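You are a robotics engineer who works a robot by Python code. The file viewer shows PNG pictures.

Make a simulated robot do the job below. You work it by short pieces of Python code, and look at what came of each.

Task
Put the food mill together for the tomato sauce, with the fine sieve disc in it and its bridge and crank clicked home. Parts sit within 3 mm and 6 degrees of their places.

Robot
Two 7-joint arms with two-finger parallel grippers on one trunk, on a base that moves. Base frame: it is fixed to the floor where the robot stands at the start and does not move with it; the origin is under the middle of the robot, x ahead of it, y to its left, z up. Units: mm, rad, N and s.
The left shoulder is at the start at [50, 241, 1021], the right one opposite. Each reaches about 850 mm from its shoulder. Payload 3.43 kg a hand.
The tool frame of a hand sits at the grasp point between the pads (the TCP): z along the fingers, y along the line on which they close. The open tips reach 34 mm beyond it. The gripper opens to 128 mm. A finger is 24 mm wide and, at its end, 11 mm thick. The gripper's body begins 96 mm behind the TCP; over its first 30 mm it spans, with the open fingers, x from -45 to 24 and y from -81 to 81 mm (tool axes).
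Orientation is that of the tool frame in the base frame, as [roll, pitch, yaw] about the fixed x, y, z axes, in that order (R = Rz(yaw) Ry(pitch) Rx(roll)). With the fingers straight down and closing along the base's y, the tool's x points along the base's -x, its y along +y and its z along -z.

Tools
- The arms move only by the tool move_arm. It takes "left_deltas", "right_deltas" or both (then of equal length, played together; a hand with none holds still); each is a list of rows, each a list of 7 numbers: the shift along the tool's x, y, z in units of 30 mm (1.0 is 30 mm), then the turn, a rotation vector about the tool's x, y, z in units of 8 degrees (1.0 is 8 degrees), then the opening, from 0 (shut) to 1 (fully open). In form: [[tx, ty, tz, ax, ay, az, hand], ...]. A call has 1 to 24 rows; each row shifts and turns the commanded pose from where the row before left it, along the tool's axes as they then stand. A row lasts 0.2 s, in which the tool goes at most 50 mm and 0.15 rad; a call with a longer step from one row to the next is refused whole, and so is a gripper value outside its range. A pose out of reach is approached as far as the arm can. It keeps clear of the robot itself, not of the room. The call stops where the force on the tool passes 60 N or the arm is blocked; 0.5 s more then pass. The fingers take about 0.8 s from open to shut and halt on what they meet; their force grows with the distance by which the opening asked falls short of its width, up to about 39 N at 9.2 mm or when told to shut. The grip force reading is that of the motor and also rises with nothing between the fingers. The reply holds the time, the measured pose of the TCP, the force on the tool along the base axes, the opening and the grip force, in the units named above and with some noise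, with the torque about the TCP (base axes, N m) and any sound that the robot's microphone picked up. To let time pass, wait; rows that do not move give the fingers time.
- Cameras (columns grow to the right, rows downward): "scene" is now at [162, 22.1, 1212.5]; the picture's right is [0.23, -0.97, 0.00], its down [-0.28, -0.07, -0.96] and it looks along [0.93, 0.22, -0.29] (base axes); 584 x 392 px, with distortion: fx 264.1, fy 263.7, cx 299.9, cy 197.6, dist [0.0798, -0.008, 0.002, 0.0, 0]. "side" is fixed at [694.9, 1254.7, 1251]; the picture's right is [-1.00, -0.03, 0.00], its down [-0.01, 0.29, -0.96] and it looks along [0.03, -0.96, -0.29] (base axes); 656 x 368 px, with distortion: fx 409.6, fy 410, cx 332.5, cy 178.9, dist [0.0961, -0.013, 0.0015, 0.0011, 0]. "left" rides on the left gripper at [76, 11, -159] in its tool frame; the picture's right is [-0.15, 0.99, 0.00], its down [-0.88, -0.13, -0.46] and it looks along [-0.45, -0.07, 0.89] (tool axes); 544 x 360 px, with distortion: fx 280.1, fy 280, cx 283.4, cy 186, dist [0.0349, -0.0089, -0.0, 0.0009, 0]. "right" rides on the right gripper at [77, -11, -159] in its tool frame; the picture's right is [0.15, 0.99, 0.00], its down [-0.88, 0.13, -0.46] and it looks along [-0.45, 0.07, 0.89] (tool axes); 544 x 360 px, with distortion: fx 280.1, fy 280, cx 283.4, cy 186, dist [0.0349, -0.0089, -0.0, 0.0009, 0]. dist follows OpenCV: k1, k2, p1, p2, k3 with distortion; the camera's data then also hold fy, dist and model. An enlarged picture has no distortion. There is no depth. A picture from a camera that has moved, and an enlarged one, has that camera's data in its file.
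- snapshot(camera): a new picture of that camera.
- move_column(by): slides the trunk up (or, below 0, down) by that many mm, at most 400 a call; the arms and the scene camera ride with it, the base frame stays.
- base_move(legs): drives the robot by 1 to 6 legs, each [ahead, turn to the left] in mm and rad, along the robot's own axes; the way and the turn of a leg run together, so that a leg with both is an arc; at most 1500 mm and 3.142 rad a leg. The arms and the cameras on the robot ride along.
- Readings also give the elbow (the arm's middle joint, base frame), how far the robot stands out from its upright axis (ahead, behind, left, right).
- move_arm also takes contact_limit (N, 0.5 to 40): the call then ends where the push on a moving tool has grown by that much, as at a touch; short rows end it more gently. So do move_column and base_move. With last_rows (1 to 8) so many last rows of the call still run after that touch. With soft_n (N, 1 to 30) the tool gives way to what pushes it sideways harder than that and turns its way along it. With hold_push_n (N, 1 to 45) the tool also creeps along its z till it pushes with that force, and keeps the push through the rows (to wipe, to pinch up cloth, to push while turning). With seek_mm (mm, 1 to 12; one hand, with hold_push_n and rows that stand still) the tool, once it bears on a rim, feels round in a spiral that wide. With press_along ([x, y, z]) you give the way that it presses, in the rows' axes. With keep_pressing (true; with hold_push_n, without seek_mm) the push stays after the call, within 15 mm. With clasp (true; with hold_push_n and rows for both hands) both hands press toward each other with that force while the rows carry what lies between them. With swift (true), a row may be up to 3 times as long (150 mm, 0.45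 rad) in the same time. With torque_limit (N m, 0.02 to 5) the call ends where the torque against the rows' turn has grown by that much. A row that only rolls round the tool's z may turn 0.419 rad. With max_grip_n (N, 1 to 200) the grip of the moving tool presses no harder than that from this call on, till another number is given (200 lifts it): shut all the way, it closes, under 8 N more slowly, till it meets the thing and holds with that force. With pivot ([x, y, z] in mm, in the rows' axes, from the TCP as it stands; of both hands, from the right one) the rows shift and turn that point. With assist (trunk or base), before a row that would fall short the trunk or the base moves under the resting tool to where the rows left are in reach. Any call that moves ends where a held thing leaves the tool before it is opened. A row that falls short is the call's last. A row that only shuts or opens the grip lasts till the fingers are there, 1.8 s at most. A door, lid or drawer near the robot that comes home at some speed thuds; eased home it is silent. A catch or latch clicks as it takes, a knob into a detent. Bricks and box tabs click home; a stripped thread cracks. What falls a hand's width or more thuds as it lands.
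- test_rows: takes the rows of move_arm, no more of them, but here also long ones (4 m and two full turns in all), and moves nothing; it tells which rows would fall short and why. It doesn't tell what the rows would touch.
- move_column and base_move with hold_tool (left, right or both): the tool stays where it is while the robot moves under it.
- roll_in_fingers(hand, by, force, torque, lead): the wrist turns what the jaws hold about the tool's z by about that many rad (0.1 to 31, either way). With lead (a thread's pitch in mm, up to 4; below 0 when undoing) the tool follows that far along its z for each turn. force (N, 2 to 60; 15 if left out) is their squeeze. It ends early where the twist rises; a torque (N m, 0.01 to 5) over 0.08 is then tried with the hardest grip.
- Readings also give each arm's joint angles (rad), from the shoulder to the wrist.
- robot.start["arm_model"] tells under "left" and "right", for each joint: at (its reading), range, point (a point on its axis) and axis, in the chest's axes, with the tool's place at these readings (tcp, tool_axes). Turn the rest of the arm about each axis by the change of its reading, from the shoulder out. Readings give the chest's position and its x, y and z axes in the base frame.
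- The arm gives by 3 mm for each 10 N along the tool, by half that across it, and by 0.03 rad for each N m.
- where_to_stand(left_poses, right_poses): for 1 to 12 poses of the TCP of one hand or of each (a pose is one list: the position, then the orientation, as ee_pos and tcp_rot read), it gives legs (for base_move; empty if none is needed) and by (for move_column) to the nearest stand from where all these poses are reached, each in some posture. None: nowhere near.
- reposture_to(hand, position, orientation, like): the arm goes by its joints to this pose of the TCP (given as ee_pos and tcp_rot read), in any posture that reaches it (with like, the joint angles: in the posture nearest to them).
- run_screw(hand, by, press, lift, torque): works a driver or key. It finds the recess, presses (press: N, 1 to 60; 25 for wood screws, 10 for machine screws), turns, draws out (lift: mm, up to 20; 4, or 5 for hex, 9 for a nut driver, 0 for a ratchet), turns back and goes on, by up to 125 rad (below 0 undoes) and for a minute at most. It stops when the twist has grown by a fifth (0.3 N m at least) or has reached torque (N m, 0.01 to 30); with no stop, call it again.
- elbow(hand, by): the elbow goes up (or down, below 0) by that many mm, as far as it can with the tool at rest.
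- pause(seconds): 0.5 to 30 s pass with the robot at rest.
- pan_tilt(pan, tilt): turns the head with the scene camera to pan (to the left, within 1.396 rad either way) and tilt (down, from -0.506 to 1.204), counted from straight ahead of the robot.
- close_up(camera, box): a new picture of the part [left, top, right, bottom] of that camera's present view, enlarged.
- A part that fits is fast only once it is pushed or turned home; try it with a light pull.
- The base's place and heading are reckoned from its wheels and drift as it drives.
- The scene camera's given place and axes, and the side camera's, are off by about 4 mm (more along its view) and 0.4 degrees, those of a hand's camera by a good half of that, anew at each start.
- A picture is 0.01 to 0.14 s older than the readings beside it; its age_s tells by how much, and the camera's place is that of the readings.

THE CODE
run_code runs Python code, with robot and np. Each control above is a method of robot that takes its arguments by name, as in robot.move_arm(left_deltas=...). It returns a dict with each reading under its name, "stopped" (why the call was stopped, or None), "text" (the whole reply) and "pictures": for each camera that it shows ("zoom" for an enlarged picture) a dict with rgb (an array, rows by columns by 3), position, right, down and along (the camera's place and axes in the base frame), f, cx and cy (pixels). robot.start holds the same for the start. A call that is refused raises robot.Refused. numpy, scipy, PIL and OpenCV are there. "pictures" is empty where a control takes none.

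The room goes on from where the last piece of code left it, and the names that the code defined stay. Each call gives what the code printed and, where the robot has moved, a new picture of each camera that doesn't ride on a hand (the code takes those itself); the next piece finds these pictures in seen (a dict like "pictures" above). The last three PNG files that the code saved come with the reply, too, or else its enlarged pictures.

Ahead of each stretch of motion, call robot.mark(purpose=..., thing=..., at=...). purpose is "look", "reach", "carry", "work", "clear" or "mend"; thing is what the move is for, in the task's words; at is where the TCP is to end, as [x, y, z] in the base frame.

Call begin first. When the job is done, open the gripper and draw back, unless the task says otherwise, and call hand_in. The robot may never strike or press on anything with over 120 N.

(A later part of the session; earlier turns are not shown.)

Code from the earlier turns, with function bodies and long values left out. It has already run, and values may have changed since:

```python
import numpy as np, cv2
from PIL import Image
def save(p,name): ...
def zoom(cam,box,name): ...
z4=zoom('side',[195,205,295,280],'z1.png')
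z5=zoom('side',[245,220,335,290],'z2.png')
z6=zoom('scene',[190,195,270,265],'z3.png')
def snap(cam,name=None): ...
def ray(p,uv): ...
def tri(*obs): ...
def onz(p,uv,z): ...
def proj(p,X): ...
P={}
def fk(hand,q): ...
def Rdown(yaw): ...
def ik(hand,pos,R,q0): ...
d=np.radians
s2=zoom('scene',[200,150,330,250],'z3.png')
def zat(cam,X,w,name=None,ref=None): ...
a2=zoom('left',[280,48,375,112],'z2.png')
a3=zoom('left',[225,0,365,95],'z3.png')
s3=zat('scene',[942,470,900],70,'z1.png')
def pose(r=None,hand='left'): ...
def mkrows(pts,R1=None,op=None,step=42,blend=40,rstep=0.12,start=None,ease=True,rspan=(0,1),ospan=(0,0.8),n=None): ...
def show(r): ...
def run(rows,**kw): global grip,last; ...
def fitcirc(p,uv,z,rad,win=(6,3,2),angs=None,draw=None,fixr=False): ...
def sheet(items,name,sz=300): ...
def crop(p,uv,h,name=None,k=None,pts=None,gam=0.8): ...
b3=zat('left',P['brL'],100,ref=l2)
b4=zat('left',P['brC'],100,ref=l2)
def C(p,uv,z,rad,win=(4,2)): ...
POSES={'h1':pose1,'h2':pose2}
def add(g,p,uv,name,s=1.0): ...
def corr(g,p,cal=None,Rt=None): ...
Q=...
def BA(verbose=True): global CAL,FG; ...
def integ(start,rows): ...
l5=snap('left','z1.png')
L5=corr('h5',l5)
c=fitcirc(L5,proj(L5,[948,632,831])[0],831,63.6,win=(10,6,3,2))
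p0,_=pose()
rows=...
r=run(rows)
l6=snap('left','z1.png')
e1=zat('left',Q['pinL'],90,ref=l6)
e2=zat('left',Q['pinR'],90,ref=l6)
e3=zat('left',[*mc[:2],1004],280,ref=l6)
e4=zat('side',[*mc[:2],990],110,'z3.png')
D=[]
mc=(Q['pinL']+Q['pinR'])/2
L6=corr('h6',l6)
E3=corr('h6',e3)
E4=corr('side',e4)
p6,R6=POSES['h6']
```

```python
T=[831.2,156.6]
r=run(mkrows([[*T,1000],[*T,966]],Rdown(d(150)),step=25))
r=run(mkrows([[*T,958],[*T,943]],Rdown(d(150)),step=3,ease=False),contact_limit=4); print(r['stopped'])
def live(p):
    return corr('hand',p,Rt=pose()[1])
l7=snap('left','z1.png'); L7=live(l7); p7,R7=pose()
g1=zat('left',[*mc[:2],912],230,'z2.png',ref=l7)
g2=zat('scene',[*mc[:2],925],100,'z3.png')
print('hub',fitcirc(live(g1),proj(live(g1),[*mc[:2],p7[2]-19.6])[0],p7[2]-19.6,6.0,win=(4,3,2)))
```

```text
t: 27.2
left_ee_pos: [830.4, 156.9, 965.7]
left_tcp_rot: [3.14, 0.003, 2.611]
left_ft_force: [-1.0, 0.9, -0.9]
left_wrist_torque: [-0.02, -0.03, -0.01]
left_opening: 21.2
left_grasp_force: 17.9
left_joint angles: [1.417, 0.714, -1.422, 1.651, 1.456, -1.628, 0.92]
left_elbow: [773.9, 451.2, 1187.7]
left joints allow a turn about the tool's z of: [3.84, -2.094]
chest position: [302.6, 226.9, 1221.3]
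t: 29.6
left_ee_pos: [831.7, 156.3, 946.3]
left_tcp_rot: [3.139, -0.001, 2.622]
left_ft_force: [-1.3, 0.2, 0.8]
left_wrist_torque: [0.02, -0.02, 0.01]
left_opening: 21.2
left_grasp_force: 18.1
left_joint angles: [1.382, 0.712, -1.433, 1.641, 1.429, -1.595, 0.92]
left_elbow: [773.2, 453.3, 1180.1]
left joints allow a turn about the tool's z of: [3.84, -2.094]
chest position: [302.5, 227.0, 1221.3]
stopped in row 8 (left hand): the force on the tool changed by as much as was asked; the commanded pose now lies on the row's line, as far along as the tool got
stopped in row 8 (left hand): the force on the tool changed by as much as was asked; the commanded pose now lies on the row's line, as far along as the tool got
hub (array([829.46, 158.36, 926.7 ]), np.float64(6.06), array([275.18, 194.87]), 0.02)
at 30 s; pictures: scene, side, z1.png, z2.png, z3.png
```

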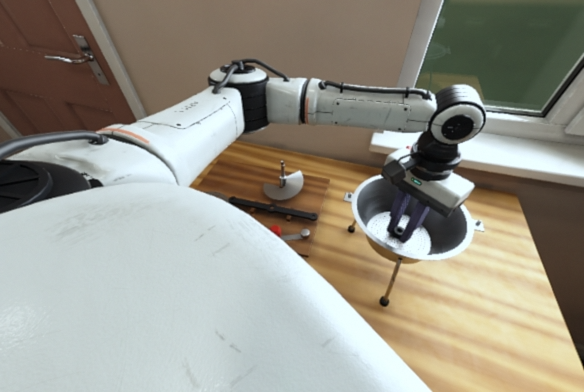

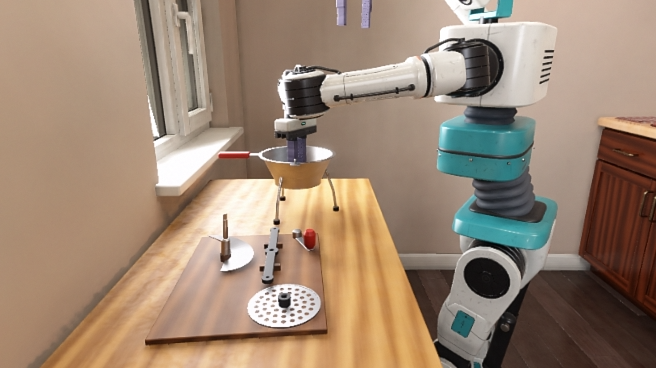

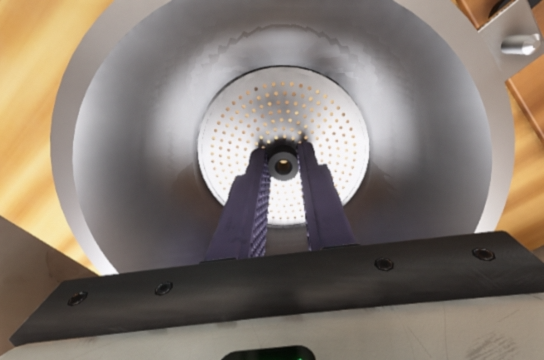

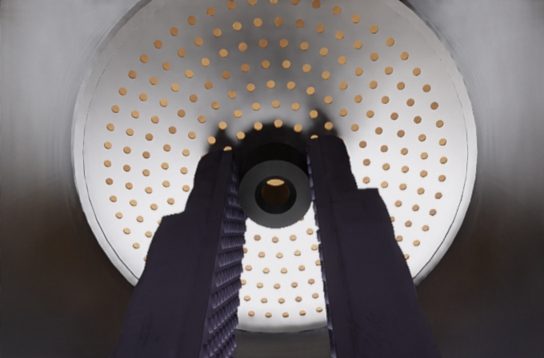

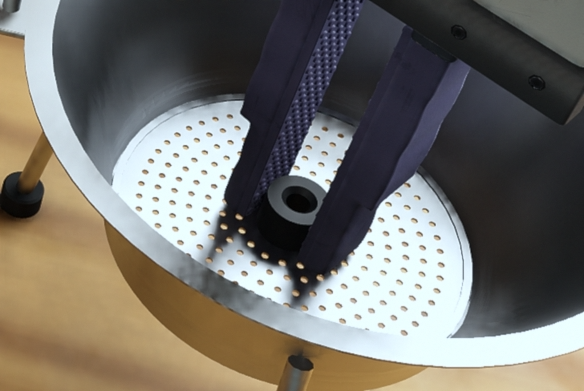

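```python
A2=corr('h1',a2); S3=corr('scene',s3); Z4=corr('side',z4); Z6=corr('old',z6); A3=corr('h1',a3); Z5=corr('side',z5); S2=corr('scene',s2)
sh=Q['shaft']
for n,o in {'low':((A2,(388,72)),(S3,(136,299)),(Z4,(207,326))),'high':((A2,(285,343)),(S3,(432,195)),(Z4,(143,150))),'sqbase':((S3,(287,152)),(Z4,(229,74)),(Z6,(268,64))),'collartop':((S3,(290,243)),(Z4,(230,166)),(Z6,(272,126))),'crankhub':((A3,(95,243)),(Z5,(365,56)),(S2,(447,323)),(Z6,(358,292)))}.items():
    X,e=tri(*o); v=X-sh; print(n,X,e,np.degrees(np.arctan2(v[1],v[0])),np.linalg.norm(v[:2])); P[n]=X
v=Q['knob']-P['crankhub']; print('crank',np.degrees(np.arctan2(v[1],v[0])),np.linalg.norm(v[:2]))
def sq(c,a,h=3.7,dz=(0,)): return np.array([c+[h*2**.5*np.cos(d(a+45+90*i)),h*2**.5*np.sin(d(a+45+90*i)),z] for i in range(4) for z in dz])
v=P['low']-sh; a0=np.degrees(np.arctan2(v[1],v[0]))
Image.fromarray(np.hstack([crop(A2,(297,208),30,k=7,pts=sq(sh,a0)),crop(S3,(287,130),30,k=7,pts=sq(sh,a0)),crop(Z4,(228,58),30,k=7,pts=sq(sh,a0))])).save('z1.png')
Image.fromarray(np.hstack([crop(Z4,(235,230),80,k=4,pts=[[sh[0],sh[1],z] for z in range(828,890,10)]),crop(S3,(290,290),80,k=4,pts=[[sh[0],sh[1],z] for z in range(828,890,10)])])).save('z2.png')
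```

```text
low [940.42 532.8  836.06] [0.3, 0.2, 0.2] 92.21310731169577 61.50172799271875
high [994.04 441.72 870.49] [0.3, 0.2, 0.3] -30.03376964805617 59.190090603283075
sqbase [942.83 471.42 919.44] [0.6, 0.6, 0.2] 63.83541428920843 0.08315912555902834
collartop [944.95 473.23 878.21] [0.3, 0.5, 0.2] 41.16714660217233 2.860248928794576
crankhub [809.66 354.6  846.23] [0.8, 0.4, 0.8, 0.5] -138.75273808626812 177.06812824287405
crank 120.18952804397254 72.2921280641576
at 30 s; pictures: z1.png, z2.png
```

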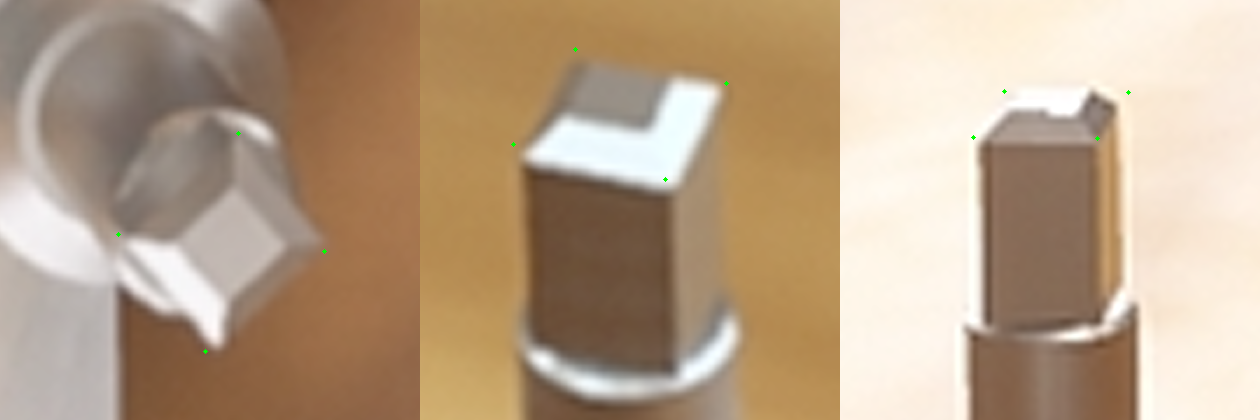

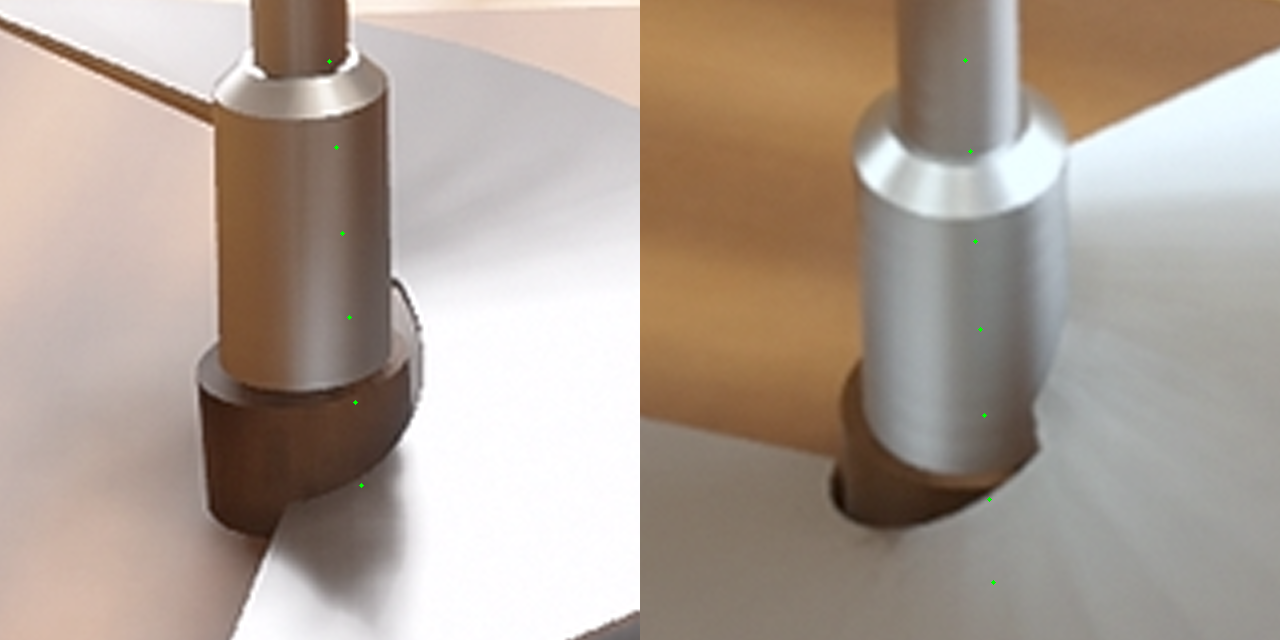

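```python
p0,_=pose()
robot.mark(purpose="clear",thing="fine sieve disc",at=[float(p0[0]),float(p0[1]),float(p0[2])])
r=run([[0,0,0,0,0,0,0.4]])
robot.mark(purpose="reach",thing="blade shaft of the food mill",at=[946.3,473.5,921])
rows=mkrows([[p0[0],p0[1],1075],[885,310,1075],[946.3,473.5,1035],[946.3,473.5,985]],Rdown(d(122)),blend=[35,70,30],step=40,rspan=(0.25,0.95))
print(len(rows)); t=robot.test_rows(left_deltas=rows)['text']; print(t)
if t.startswith('every'):
    r=run(rows)
    POSES['h8']=pose()
    l8=snap('left','z1.png')
    h1=zat('left',[944,472,895],100,'z2.png',ref=l8)
    h2=zat('scene',[*mc[:2],925],100,'z3.png')
```

```text
t: 30.3
left_ee_pos: [831.7, 156.3, 946.3]
left_tcp_rot: [3.139, -0.001, 2.622]
left_ft_force: [-0.1, 0.5, -0.5]
left_mean force: [-0.1, -0.12, -0.04]
left_wrist_torque: [-0.01, 0.0, 0.01]
left_opening: 51.0
left_grasp_force: 0.0
left_joint angles: [1.382, 0.712, -1.433, 1.641, 1.429, -1.595, 0.92]
left_elbow: [773.2, 453.3, 1180.1]
left joints allow a turn about the tool's z of: [3.84, -2.094]
chest position: [302.5, 227.0, 1221.3]
15
every row is in reach
t: 33.7
left_ee_pos: [946.8, 474.0, 983.1]
left_tcp_rot: [-3.139, -0.006, 2.126]
left_ft_force: [0.0, 1.1, 0.0]
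left_wrist_torque: [-0.01, -0.02, -0.02]
left_opening: 51.0
left_grasp_force: 0.1
left_joint angles: [1.4, 1.36, -1.37, 1.445, 1.531, -1.606, -0.408]
left_elbow: [692.5, 627.7, 1212.2]
left joints allow a turn about the tool's z of: [2.443, -3.316]
chest position: [302.7, 227.1, 1221.6]
at 34 s; pictures: scene, side, z1.png, z2.png, z3.png
```

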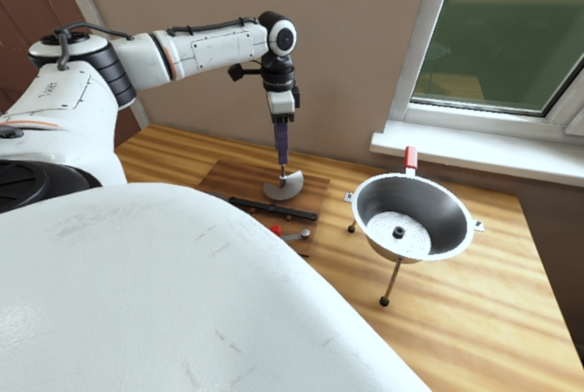

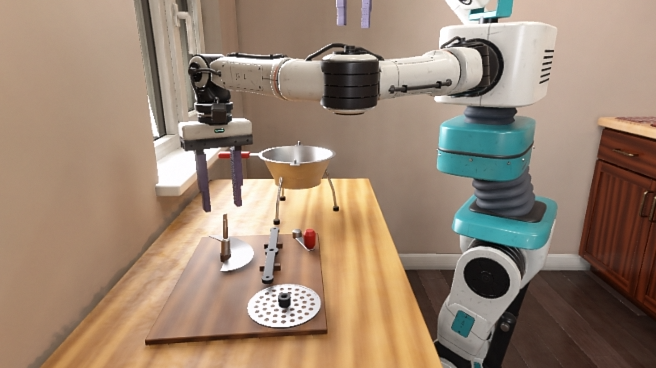

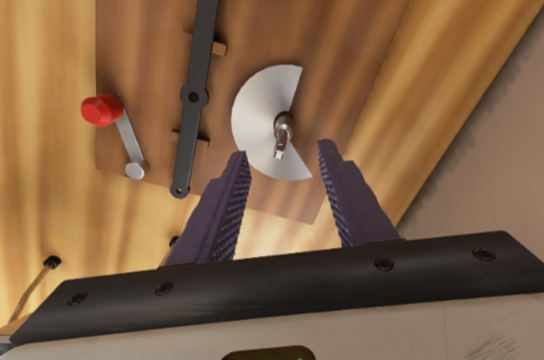

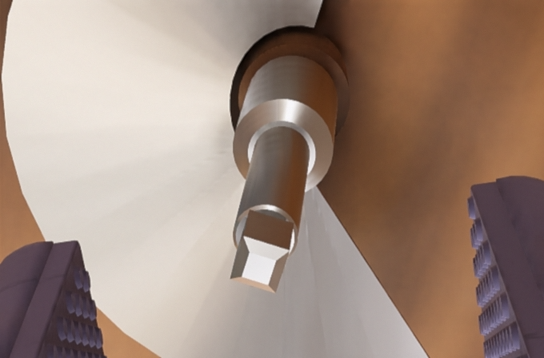

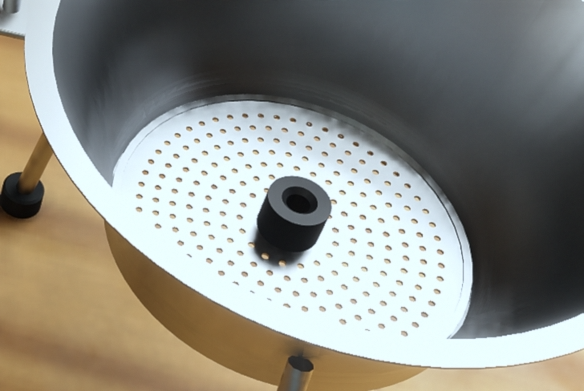

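```python
D=[]
h3=zat('left',Q['brC'],100,ref=l8); h4=zat('left',Q['brR'],100,ref=l8); h5=zat('left',(Q['knob']+P['crankhub'])/2,160,'z3.png',ref=l8)
add('h8',h1,(258.5,268.5),'shaft',1)
add('h8',h3,C(h3,proj(live(h3),Q['brC'])[0],849.3,5.35,(5,3,2)),'brC',.5)
add('h8',h4,C(h4,proj(live(h4),Q['brR'])[0],849.3,3.45,(5,3,2)),'brR',.5)
add('h8',h5,C(h5,proj(live(h5),Q['knob'])[0],875.4,9,(4,3,2)),'knob',.5)
BA()
H1=corr('h8',h1); Z4=corr('side',z4); S3=corr('scene',s3)
print('collar ring',fitcirc(H1,(282,156),881,6.3,win=(3,2),angs=np.arange(30,210,3),draw=D))
print('collar',fitcirc(H1,(283,148),878,9,win=(3,2),angs=np.arange(0,230,3),draw=D))
print('holder',fitcirc(H1,(293,86),844.5,11,win=(3,2),angs=np.arange(20,200,3),draw=D))
print('hub in bowl',fitcirc(corr('scene',h2),(299,200),926.7,11,draw=D,win=(4,2)))
sheet(D,'z1.png')
print(tri((H1,(283,148)),(Z4,(230.5,173)),(S3,(290.5,249))))
print(tri((H1,(293,86)),(Z4,(231.5,243))))
```

```text
[851.09 463.2  849.3 ] 5.38 [272.96 184.9 ] 0.1
[863.56 352.4  849.3 ] 3.48 [269.5  177.83] 0.15
[773.7  416.94 875.4 ] 8.93 [193.33  75.86] 0.07
hand [ 1.17 -0.84 -1.14] [-0.06  0.01 -0.2 ]
side [-5.66  4.74 -0.03] [0.01 0.23 0.4 ]
scene [ 2.51  4.   -3.31] [-0.26 -0.13 -0.06]
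old [ 1.74  6.14 -1.29] [-0.22 -0.09 -0.17]
h1 [-0.03 -0.35  0.1 ] [-0.07  0.01  0.01]
h2 [-0.03 -0.29 -0.17] [ 0.02 -0.   -0.02]
h6 [-0.31  0.24  0.2 ] [0.06 0.01 0.02]
h8 [ 0.38  0.3  -0.09] [-0.02 -0.02  0.02]
fine [933.52 649.58 847.49] [0.39 0.42 0.72]
brL [837.66 575.07 849.53] [0.37 0.37 0.7 ]
brC [850.54 463.73 849.39] [0.36 0.36 0.7 ]
brR [863.46 352.61 849.4 ] [0.39 0.41 0.71]
knob [773.11 417.04 875.57] [0.4  0.39 0.73]
pinL [ 822.15  268.56 1000.8 ] [0.38 0.37 0.79]
pinR [ 838.21   45.58 1000.78] [0.55 0.63 0.81]
shaft [942.67 470.85 933.36] [0.34 0.36 0.75]
bNR [761.89 328.48 827.96] [0.81 0.86 0.99]
bFR [1037.83  360.37  827.97] [0.99 0.75 0.98]
fg [-0.27  1.08  0.06] rms 0.5607947682969959
big h1 (267, 134) h1 [-0.34 -2.2 ]
big h2 (411, 146) h2 [-1.54  2.35]
collar ring (array([944.79, 473.54, 881.  ]), np.float64(6.01), array([280.95, 154.04]), 0.16)
collar (array([944.93, 473.77, 878.  ]), np.float64(8.93), array([282.3 , 148.33]), 0.19)
holder (array([945.24, 477.91, 844.5 ]), np.float64(10.67), array([292.87,  81.67]), 0.4)
hub in bowl (array([829.56, 157.29, 926.7 ]), np.float64(10.91), array([299.26, 200.12]), 0.1)
(array([945.13, 473.07, 875.26]), [0.2, 0.2, 0.3])
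(array([945.62, 477.18, 844.74]), [0.0, 0.0])
at 34 s; pictures: z3.png, z1.png
```

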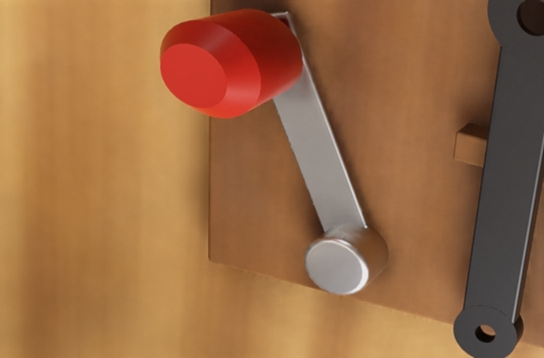

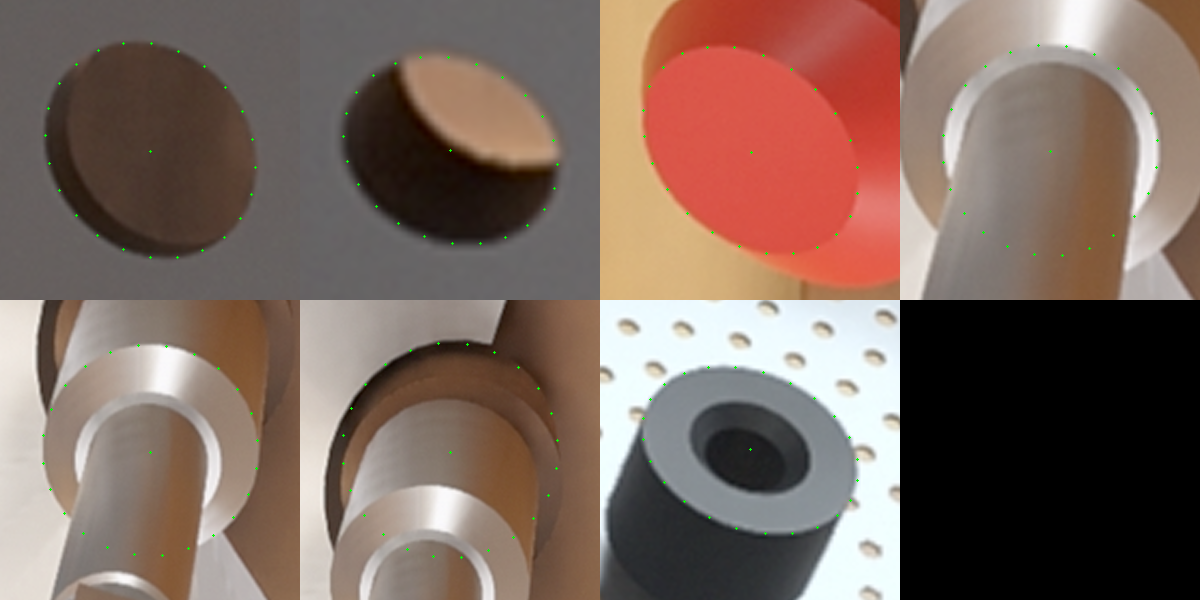

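```python
robot.mark(purpose="reach",thing="blade shaft of the food mill",at=[946.6,474.5,921])
r=run(mkrows([[946.6,474.5,950],[946.6,474.5,921]],Rdown(d(131)),op=0.3,step=12),contact_limit=5)
if r['stopped'] is None and np.linalg.norm(pose()[0]-[946.6,474.5,921])<2.5:
    r=run([[0,0,0,0,0,0,0]],max_grip_n=25)
l9=snap('left')
i1=zat('left',[946,474,895],170,'z1.png',ref=l9)
i2=zat('side',[946,474,880],120,'z2.png')
i3=zat('scene',[946,474,880],90,'z3.png')
```

```text
t: 36.7
left_ee_pos: [947.4, 474.1, 921.5]
left_tcp_rot: [3.14, 0.001, 2.292]
left_ft_force: [0.7, 0.7, 0.4]
left_wrist_torque: [-0.01, 0.03, 0.02]
left_opening: 37.3
left_grasp_force: 0.1
left_joint angles: [1.272, 1.347, -1.408, 1.429, 1.524, -1.433, -0.248]
left_elbow: [690.1, 629.9, 1198.8]
left joints allow a turn about the tool's z of: [2.618, -3.142]
chest position: [302.6, 226.9, 1221.6]
t: 38.3
left_ee_pos: [946.2, 475.2, 922.4]
left_tcp_rot: [3.138, 0.011, 2.292]
left_ft_force: [1.4, 1.3, 0.5]
left_mean force: [0.55, 0.35, 0.15]
left_wrist_torque: [0.11, -0.12, -0.01]
left_opening: 9.3
left_grasp_force: 22.7
left_joint angles: [1.271, 1.358, -1.407, 1.442, 1.524, -1.424, -0.243]
left_elbow: [688.3, 627.1, 1200.0]
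left joints allow a turn about the tool's z of: [2.618, -3.142]
chest position: [302.7, 227.2, 1221.6]
at 38 s; pictures: scene, side, z1.png, z2.png, z3.png
```

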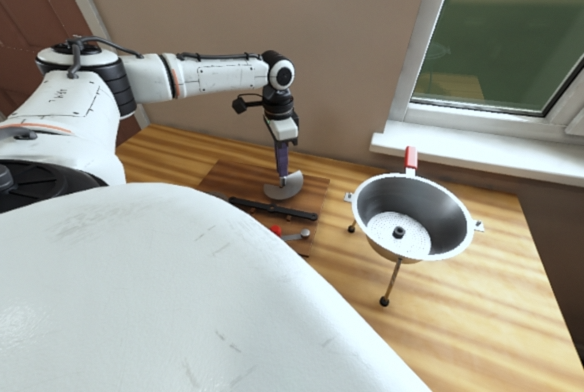

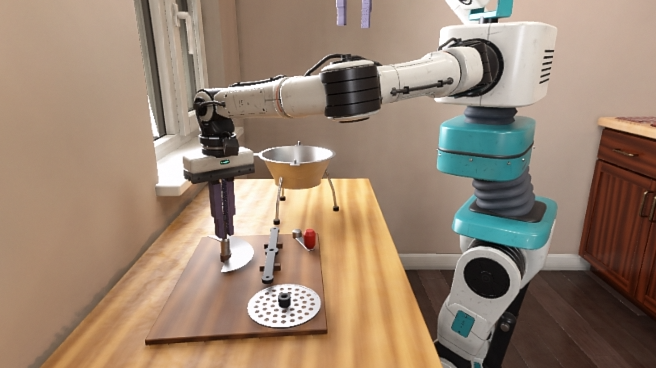

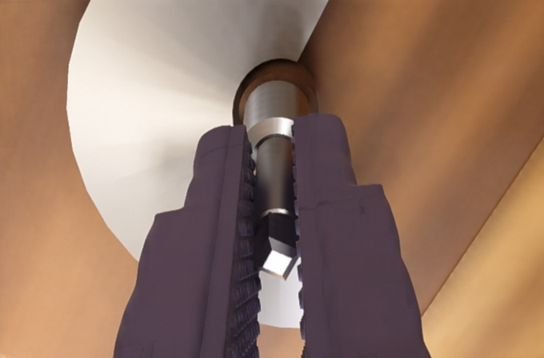

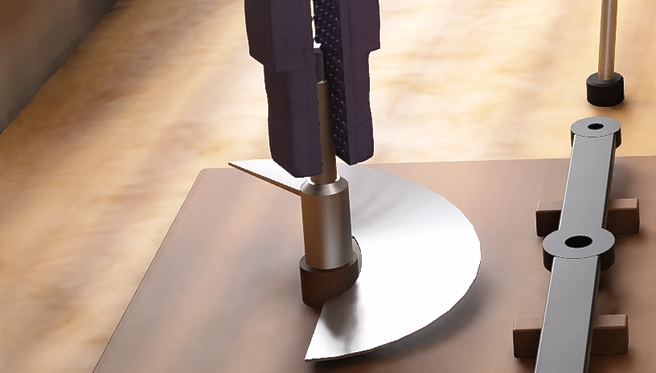

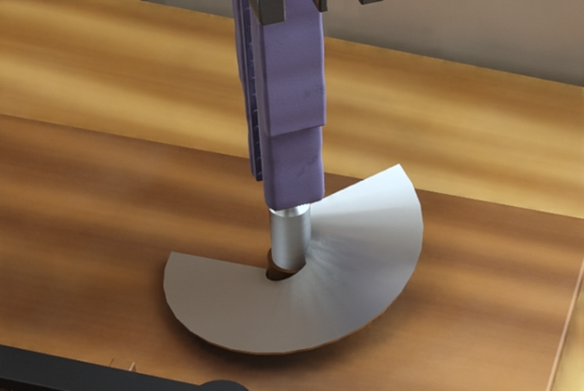

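```python
p0,R0=pose()
mc=(Q['pinL']+Q['pinR'])/2
robot.mark(purpose="carry",thing="blade shaft of the food mill",at=[829.8,157.3,1003])
st=(np.array([947,474.5,921.7]),Rdown(d(131.3)))
rows1=[[0,0,-x/30,0,0,0,0] for x in (4,7,11)]
rows=rows1+mkrows([[947,474.5,1040],[890,320,1132],[829.8,157.3,1132],[829.8,157.3,1100]],Rdown(d(155)),start=integ(st,rows1),blend=[45,70,25],step=38,rspan=(0.15,0.9))
print(len(rows)); t=robot.test_rows(left_deltas=rows)['text']; print(t)
if t.startswith('every'):
    r=run(rows)
    POSES['h10']=pose()
    l10=snap('left')
    j1=zat('left',[830,157,1060],200,'z1.png',ref=l10)
    j2=zat('side',[830,157,1055],110,'z2.png')
    j3=zat('scene',[830,157,1050],110,'z3.png')
```

```text
18
every row is in reach
t: 42.4
left_ee_pos: [828.2, 157.0, 1100.7]
left_tcp_rot: [-3.137, 0.005, 2.699]
left_ft_force: [-0.5, -0.1, -2.0]
left_wrist_torque: [0.02, 0.02, -0.01]
left_opening: 9.3
left_grasp_force: 22.4
left_joint angles: [1.78, 0.698, -1.503, 1.599, 1.74, -1.761, 1.005]
left_elbow: [772.9, 448.3, 1271.5]
left joints allow a turn about the tool's z of: [4.014, -1.92]
chest position: [304.1, 225.8, 1219.5]
at 42 s; pictures: scene, side, z1.png, z2.png, z3.png
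```

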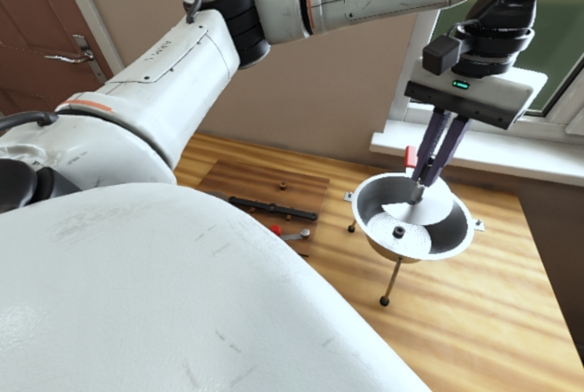

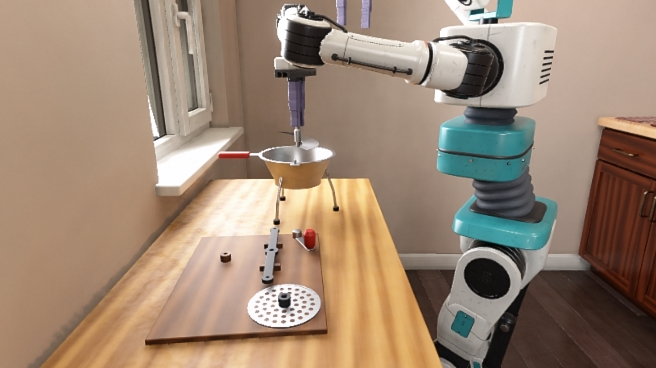

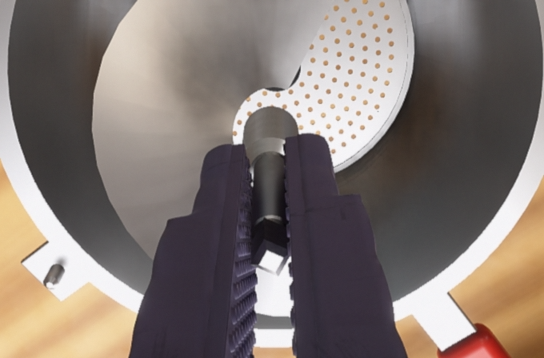

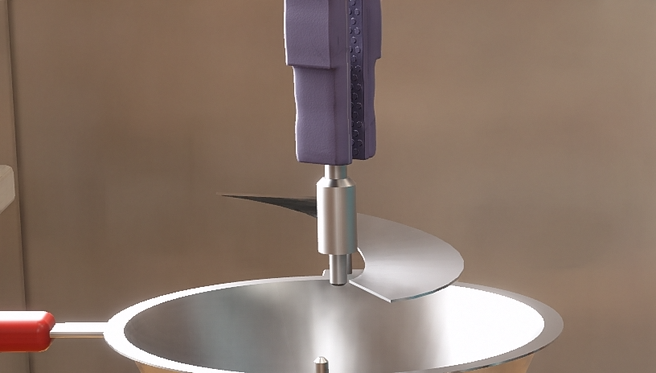

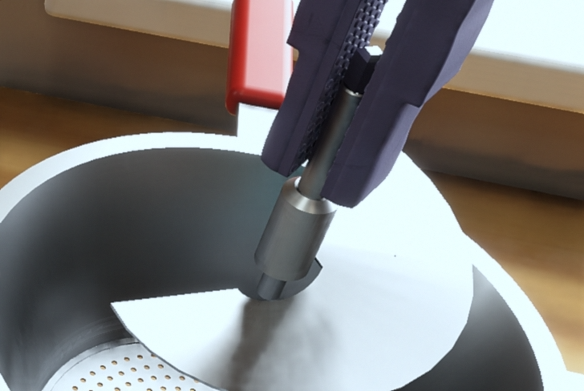

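```python
J1=corr('h10',j1); J2=corr('side',j2); J3=corr('scene',j3); p10,R10=POSES['h10']
tip,e=tri((J2,(338,284)),(J3,(267.3,293))); print('tip',tip,e,R10.T@(tip-p10))
top,e=tri((J1,(270.3,262)),(J3,(371.5,50.5))); print('top',top,e,R10.T@(top-p10))
col,e=tri((J2,(336,184)),(J3,(308.5,195.5))); print('collar',col,e,R10.T@(col-p10))
low,e=tri((J2,(390,300)),(J3,(112,302))); print('low',low,e,np.degrees(np.arctan2(*(low-tip)[[1,0]])))
j4=zat('scene',[*mc[:2],925],100); J4=corr('scene',j4); D=[]
print('hub',fitcirc(J4,proj(J4,[829.6,157.3,926.7])[0],926.7,11,win=(5,3,2),draw=D))
print('pinR',onz(J1,(49.5,285.5),1000.8),'pinL side',proj(J2,Q['pinL']))
L10=corr('h10',l10); print('rim',fitcirc(L10,proj(L10,[*mc[:2],989])[0],989,96.3,win=(4,2)))
Image.fromarray(np.hstack([crop(J2,(337,235),70,k=4,pts=[tip,col]),crop(J3,(290,240),70,k=4,pts=[tip,col])])).save('z1.png')
del POSES['h10']
```

```text
tip [ 828.16  156.69 1007.74] [0.0, 0.0] [ 0.37  0.13 92.96]
top [ 828.41  157.6  1111.59] [0.1, 0.1] [  0.01   0.58 -10.9 ]
collar [ 827.89  157.41 1054.21] [0.3, 0.3] [ 0.69  0.45 46.49]
low [ 799.16  206.33 1011.93] [0.2, 0.2] 120.29130761407987
hub (array([829.63, 157.3 , 926.7 ]), np.float64(10.91), array([299.81, 197.64]), 0.05)
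pinR [ 838.68   45.53 1000.8 ] pinL side [[320.59 357.69]]
rim (array([829.45, 157.48, 989.  ]), np.float64(96.56), array([284.54, 132.5 ]), 0.03)
at 42 s; pictures: z1.png
```

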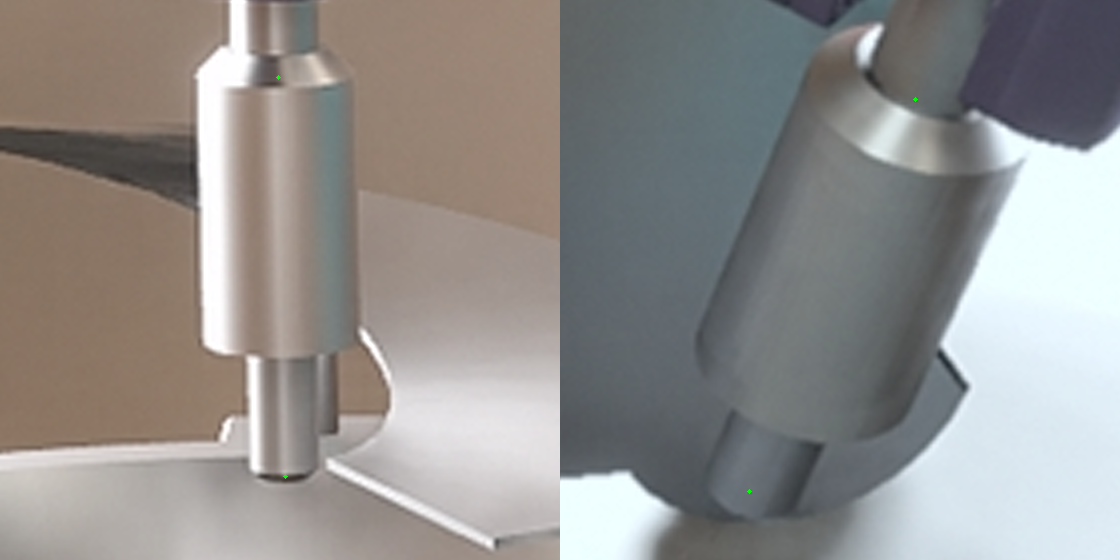

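```python
T=[829.9,157.2]
r=run(mkrows([[*T,1060],[*T,1026]],Rdown(d(155)),step=22))
p,R=pose(); print('tip',p+R@[.3,.1,93])
if np.linalg.norm((p+R@[.3,.1,93])[:2]-[829.6,157.3])<2:
    r=run(mkrows([[*T,1022],[*T,1002]],Rdown(d(155)),step=3,ease=False),contact_limit=5)
    p,R=pose(); print('tip',p+R@[.3,.1,93])
l11=snap('left')
k1=zat('left',[830,157,950],220,'z1.png',ref=l11)
k3=zat('scene',[830,157,950],110,'z3.png')
```

```text
t: 43.9
left_ee_pos: [831.3, 158.7, 1025.7]
left_tcp_rot: [-3.14, -0.001, 2.709]
left_ft_force: [0.4, 0.2, -0.9]
left_wrist_torque: [0.03, 0.02, -0.01]
left_opening: 9.3
left_grasp_force: 23.0
left_joint angles: [1.648, 0.724, -1.546, 1.648, 1.635, -1.644, 1.018]
left_elbow: [775.8, 453.1, 1239.9]
left joints allow a turn about the tool's z of: [4.014, -1.92]
chest position: [304.2, 225.9, 1219.5]
tip [830.92 158.82 932.7 ]
at 44 s; pictures: scene, side, z1.png, z3.png
```

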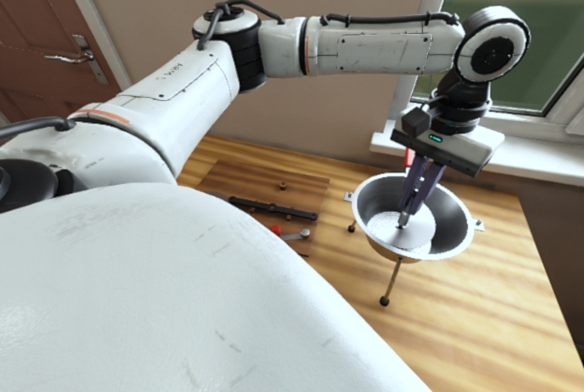

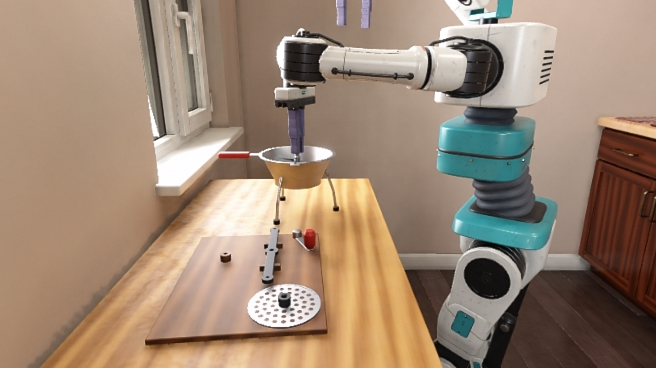

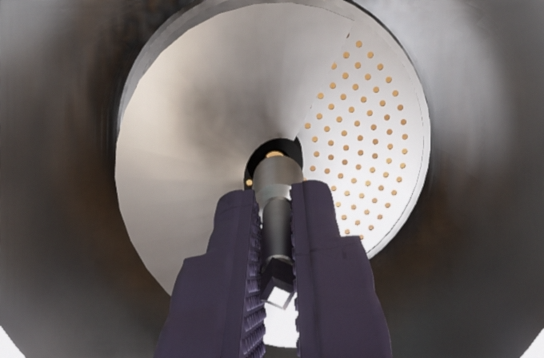

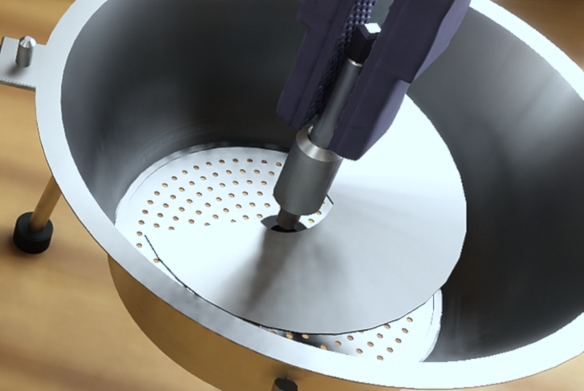

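```python
T=[830.2,157.5]
r=run(mkrows([[*T,1022],[*T,1002]],Rdown(d(155.2)),step=3,ease=False),contact_limit=5)
p,R=pose(); print('tip',p+R@[.3,.1,93])
l11=snap('left')
k1=zat('left',[830,157,950],220,'z1.png',ref=l11)
k3=zat('scene',[830,157,950],110,'z3.png')
```

```text
t: 45.8
left_ee_pos: [829.9, 158.1, 1001.7]
left_tcp_rot: [-3.14, -0.002, 2.709]
left_ft_force: [0.1, 0.3, -1.0]
left_wrist_torque: [0.0, 0.01, 0.03]
left_opening: 9.3
left_grasp_force: 23.5
left_joint angles: [1.616, 0.724, -1.583, 1.655, 1.607, -1.587, 1.021]
left_elbow: [776.7, 451.4, 1232.6]
left joints allow a turn about the tool's z of: [4.014, -1.92]
chest position: [304.4, 224.9, 1221.9]
tip [829.44 158.26 908.7 ]
at 46 s; pictures: scene, side, z1.png, z3.png
```

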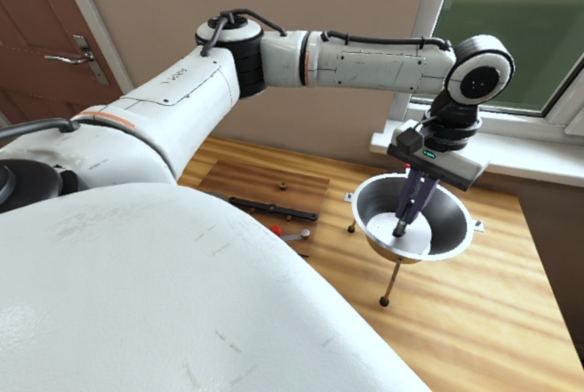

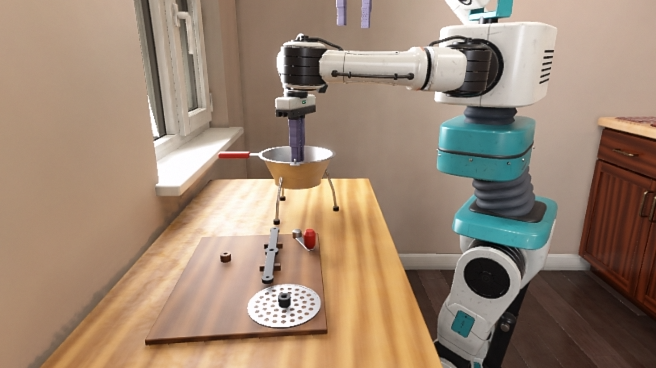

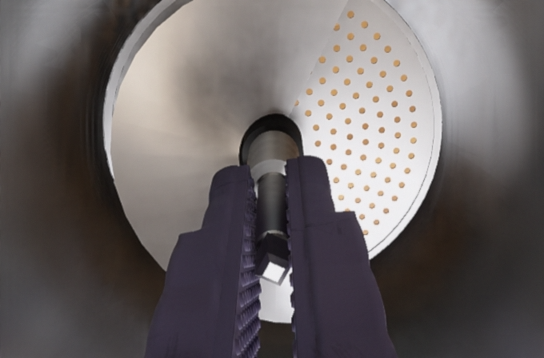

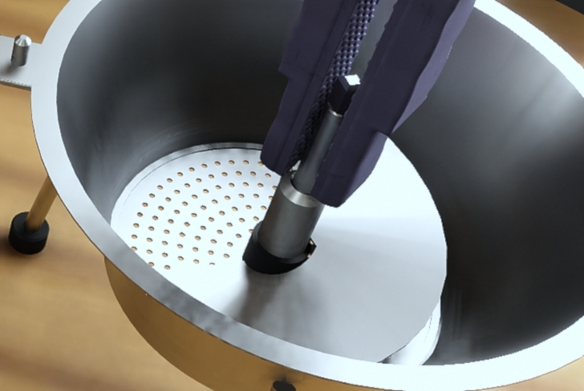

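```python
K1=live(k1); K3=corr('scene',k3)
print(tri((K1,(273,272)),(K3,(351.5,80))))
r=run([[0,0,1.5/30,0,0,0,0]]*4,contact_limit=4)
l11=snap('left')
k1=zat('left',[830,157,950],120,'z1.png',ref=l11)
k3=zat('scene',[830,157,965],80,'z3.png')
```

```text
(array([ 829.69,  157.43, 1014.42]), [0.4, 0.4])
t: 47.0
left_ee_pos: [829.8, 158.2, 1001.4]
left_tcp_rot: [-3.14, -0.004, 2.709]
left_ft_force: [-0.5, 1.0, -0.4]
left_wrist_torque: [0.01, -0.02, 0.01]
left_opening: 9.3
left_grasp_force: 22.0
left_joint angles: [1.614, 0.724, -1.581, 1.655, 1.607, -1.588, 1.021]
left_elbow: [774.2, 453.7, 1230.5]
left joints allow a turn about the tool's z of: [4.014, -1.92]
chest position: [304.3, 225.0, 1221.6]
stopped in row 4 (left hand): the force on the tool changed by as much as was asked; the commanded pose now lies on the row's line, as far along as the tool got
at 47 s; pictures: scene, side, z1.png, z3.png
```

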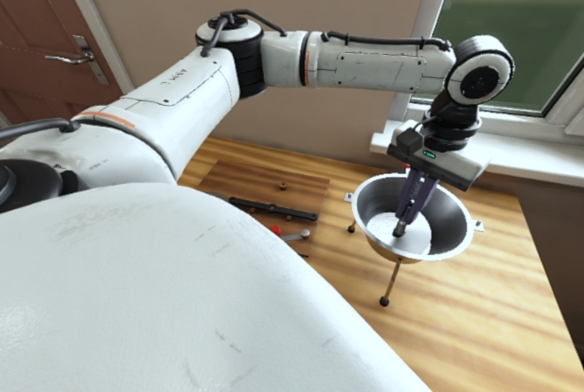

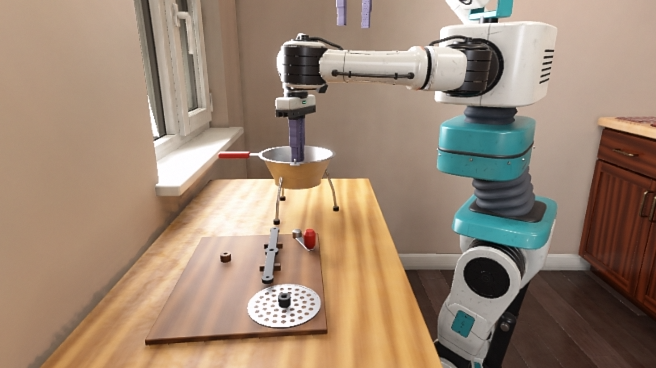

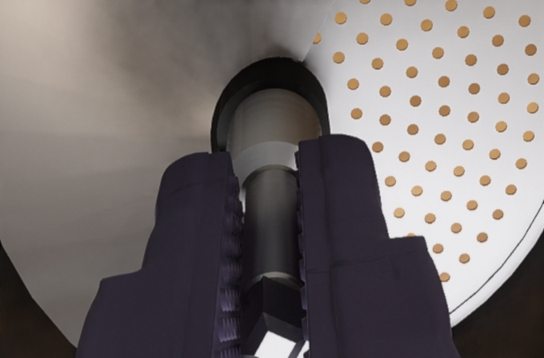

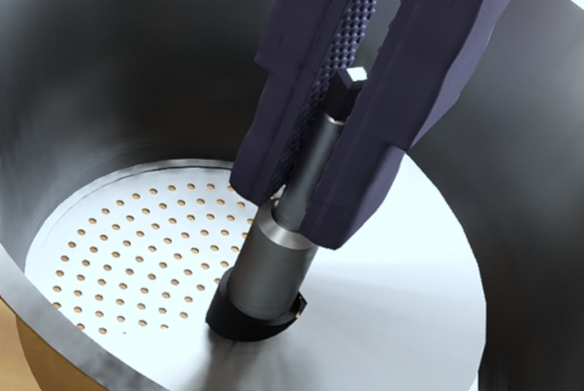

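```python
A3=corr('h1',a3); H3=corr('h8',h3); L8=corr('h8',l8); B3=corr('h2',b3); B4=corr('h2',b4); Z5=corr('side',z5)
u=(Q['brL']-Q['brR']); u[2]=0; u/=np.linalg.norm(u); v=np.array([u[1],-u[0],0]); byaw=np.degrees(np.arctan2(u[1],u[0])); print(byaw)
w=Q['pinL']-Q['pinR']; myaw=np.degrees(np.arctan2(w[1],w[0])); print(myaw)
def bl(X): return np.array([(X-Q['brC'])@u,(X-Q['brC'])@v])
for uv in [(322,81),(336,66),(370,141),(384,127),(195,222),(207,209),(244,276),(257,264)]: print(bl(onz(A3,uv,839.4)))
print(fitcirc(H3,proj(H3,Q['brC'])[0],849.4,14,win=(5,3,2)))
pts=[Q['brL']+u*11+[0,0,-z] for z in (0,8,10,12)]+[Q['brC']+v*s*14+[0,0,-z] for z in (0,8,10,12) for s in(1,-1)]+[Q['brC']+u*a+v*s*9 for a in (18,30,42) for s in (1,-1)]
Image.fromarray(np.hstack([crop(Z5,(220,245),110,k=3,pts=pts),crop(H3,(272,165),165,k=2,pts=pts)])).save('z1.png')
```

```text
96.61385207632037
94.11900042984796
[ 44.96 -20.28]
[ 55.14 -20.12]
[44.34 20.09]
[54.44 20.39]
[-54.71 -19.94]
[-44.95 -19.86]
[-54.99  20.75]
[-44.99  21.43]
(array([850.53, 463.73, 849.4 ]), np.float64(14.0), array([273.03, 184.83]), 0.16)
at 47 s; pictures: z1.png
```

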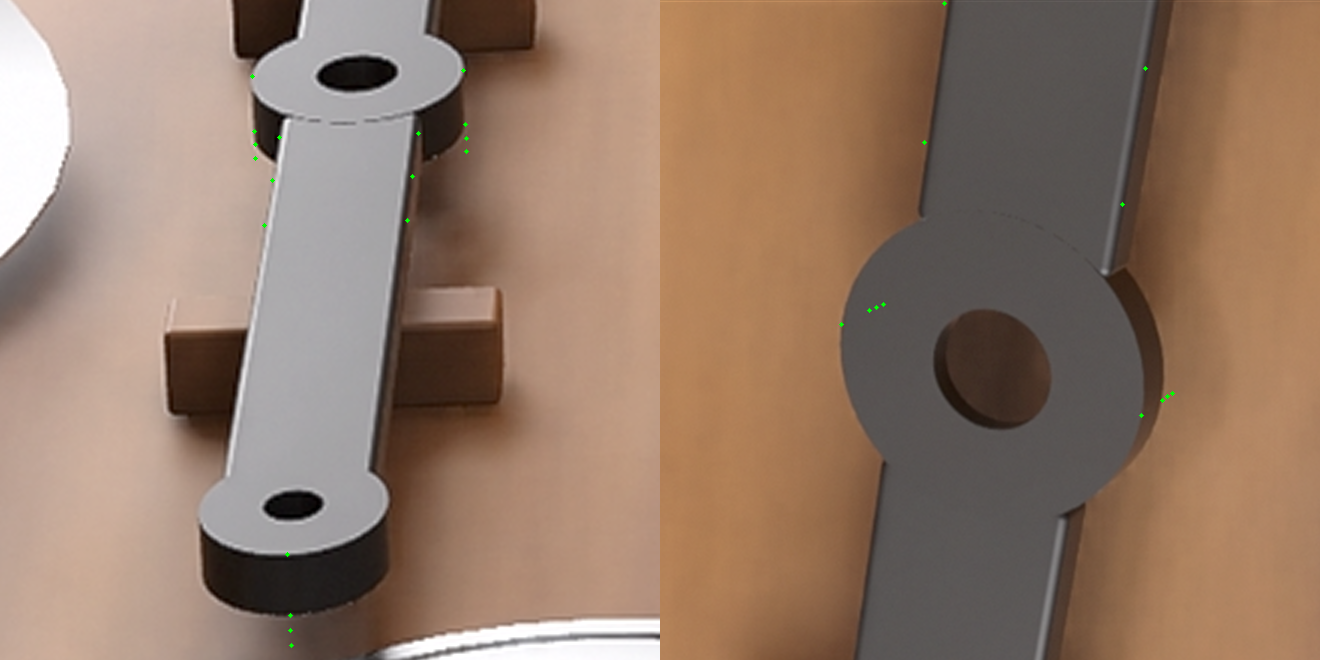

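```python
p0,_=pose()
robot.mark(purpose="clear",thing="blade shaft of the food mill",at=[float(x) for x in p0])
r=run([[0,0,0,0,0,0,0.36]])
G=Q['brC']+27*u; print(G)
robot.mark(purpose="reach",thing="bridge",at=[float(G[0]),float(G[1]),870])
rows=mkrows([[p0[0],p0[1],1085],[838,300,1080],[G[0],G[1],990],[G[0],G[1],900]],Rdown(d(byaw)),blend=[30,60,45],step=38,rspan=(0.18,0.9))
print(len(rows)); t=robot.test_rows(left_deltas=rows)['text']; print(t)
if t.startswith('every'):
    r=run(rows)
    l12=snap('left','z1.png'); pose12=pose()
    m1=zat('left',Q['brC'],100,ref=l12); m0=zat('left',Q['brL'],100,ref=l12)
    m2=zat('scene',[830,157,965],80,'z2.png')
    m3=zat('side',[830,157,1000],100,'z3.png')
    for p,n,rad in ((m1,'brC',5.35),(m0,'brL',3.47)):
        print(n,Q[n],fitcirc(live(p),proj(live(p),Q[n])[0],849.4,rad,win=(8,5,3,2)))
```

```text
t: 47.9
left_ee_pos: [829.8, 158.1, 1001.4]
left_tcp_rot: [-3.14, -0.002, 2.709]
left_ft_force: [-0.3, 0.6, 0.2]
left_mean force: [-0.14, -0.27, 0.13]
left_wrist_torque: [0.0, 0.01, 0.02]
left_opening: 46.7
left_grasp_force: 0.0
left_joint angles: [1.614, 0.724, -1.581, 1.655, 1.607, -1.588, 1.021]
left_elbow: [775.8, 454.3, 1231.8]
left joints allow a turn about the tool's z of: [4.014, -1.92]
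chest position: [304.4, 225.0, 1221.7]
[847.43 490.55 849.39]
16
every row is in reach
t: 51.4
left_ee_pos: [846.7, 491.0, 899.2]
left_tcp_rot: [3.14, -0.003, 1.686]
left_ft_force: [0.4, 0.3, 1.1]
left_wrist_torque: [0.0, -0.02, -0.01]
left_opening: 46.7
left_grasp_force: 0.1
left_joint angles: [1.353, 1.62, -1.642, 1.862, 1.491, -1.292, -0.677]
left_elbow: [627.8, 677.3, 1222.4]
left joints allow a turn about the tool's z of: [2.269, -3.665]
chest position: [302.5, 227.6, 1222.5]
brC [850.54 463.73 849.39] (array([851.24, 463.28, 849.4 ]), np.float64(5.4), array([280.  , 184.87]), 0.09)
brL [837.66 575.07 849.53] (array([838.3 , 574.59, 849.4 ]), np.float64(3.56), array([282.52, 165.63]), 0.01)
at 51 s; pictures: scene, side, z1.png, z2.png, z3.png
```

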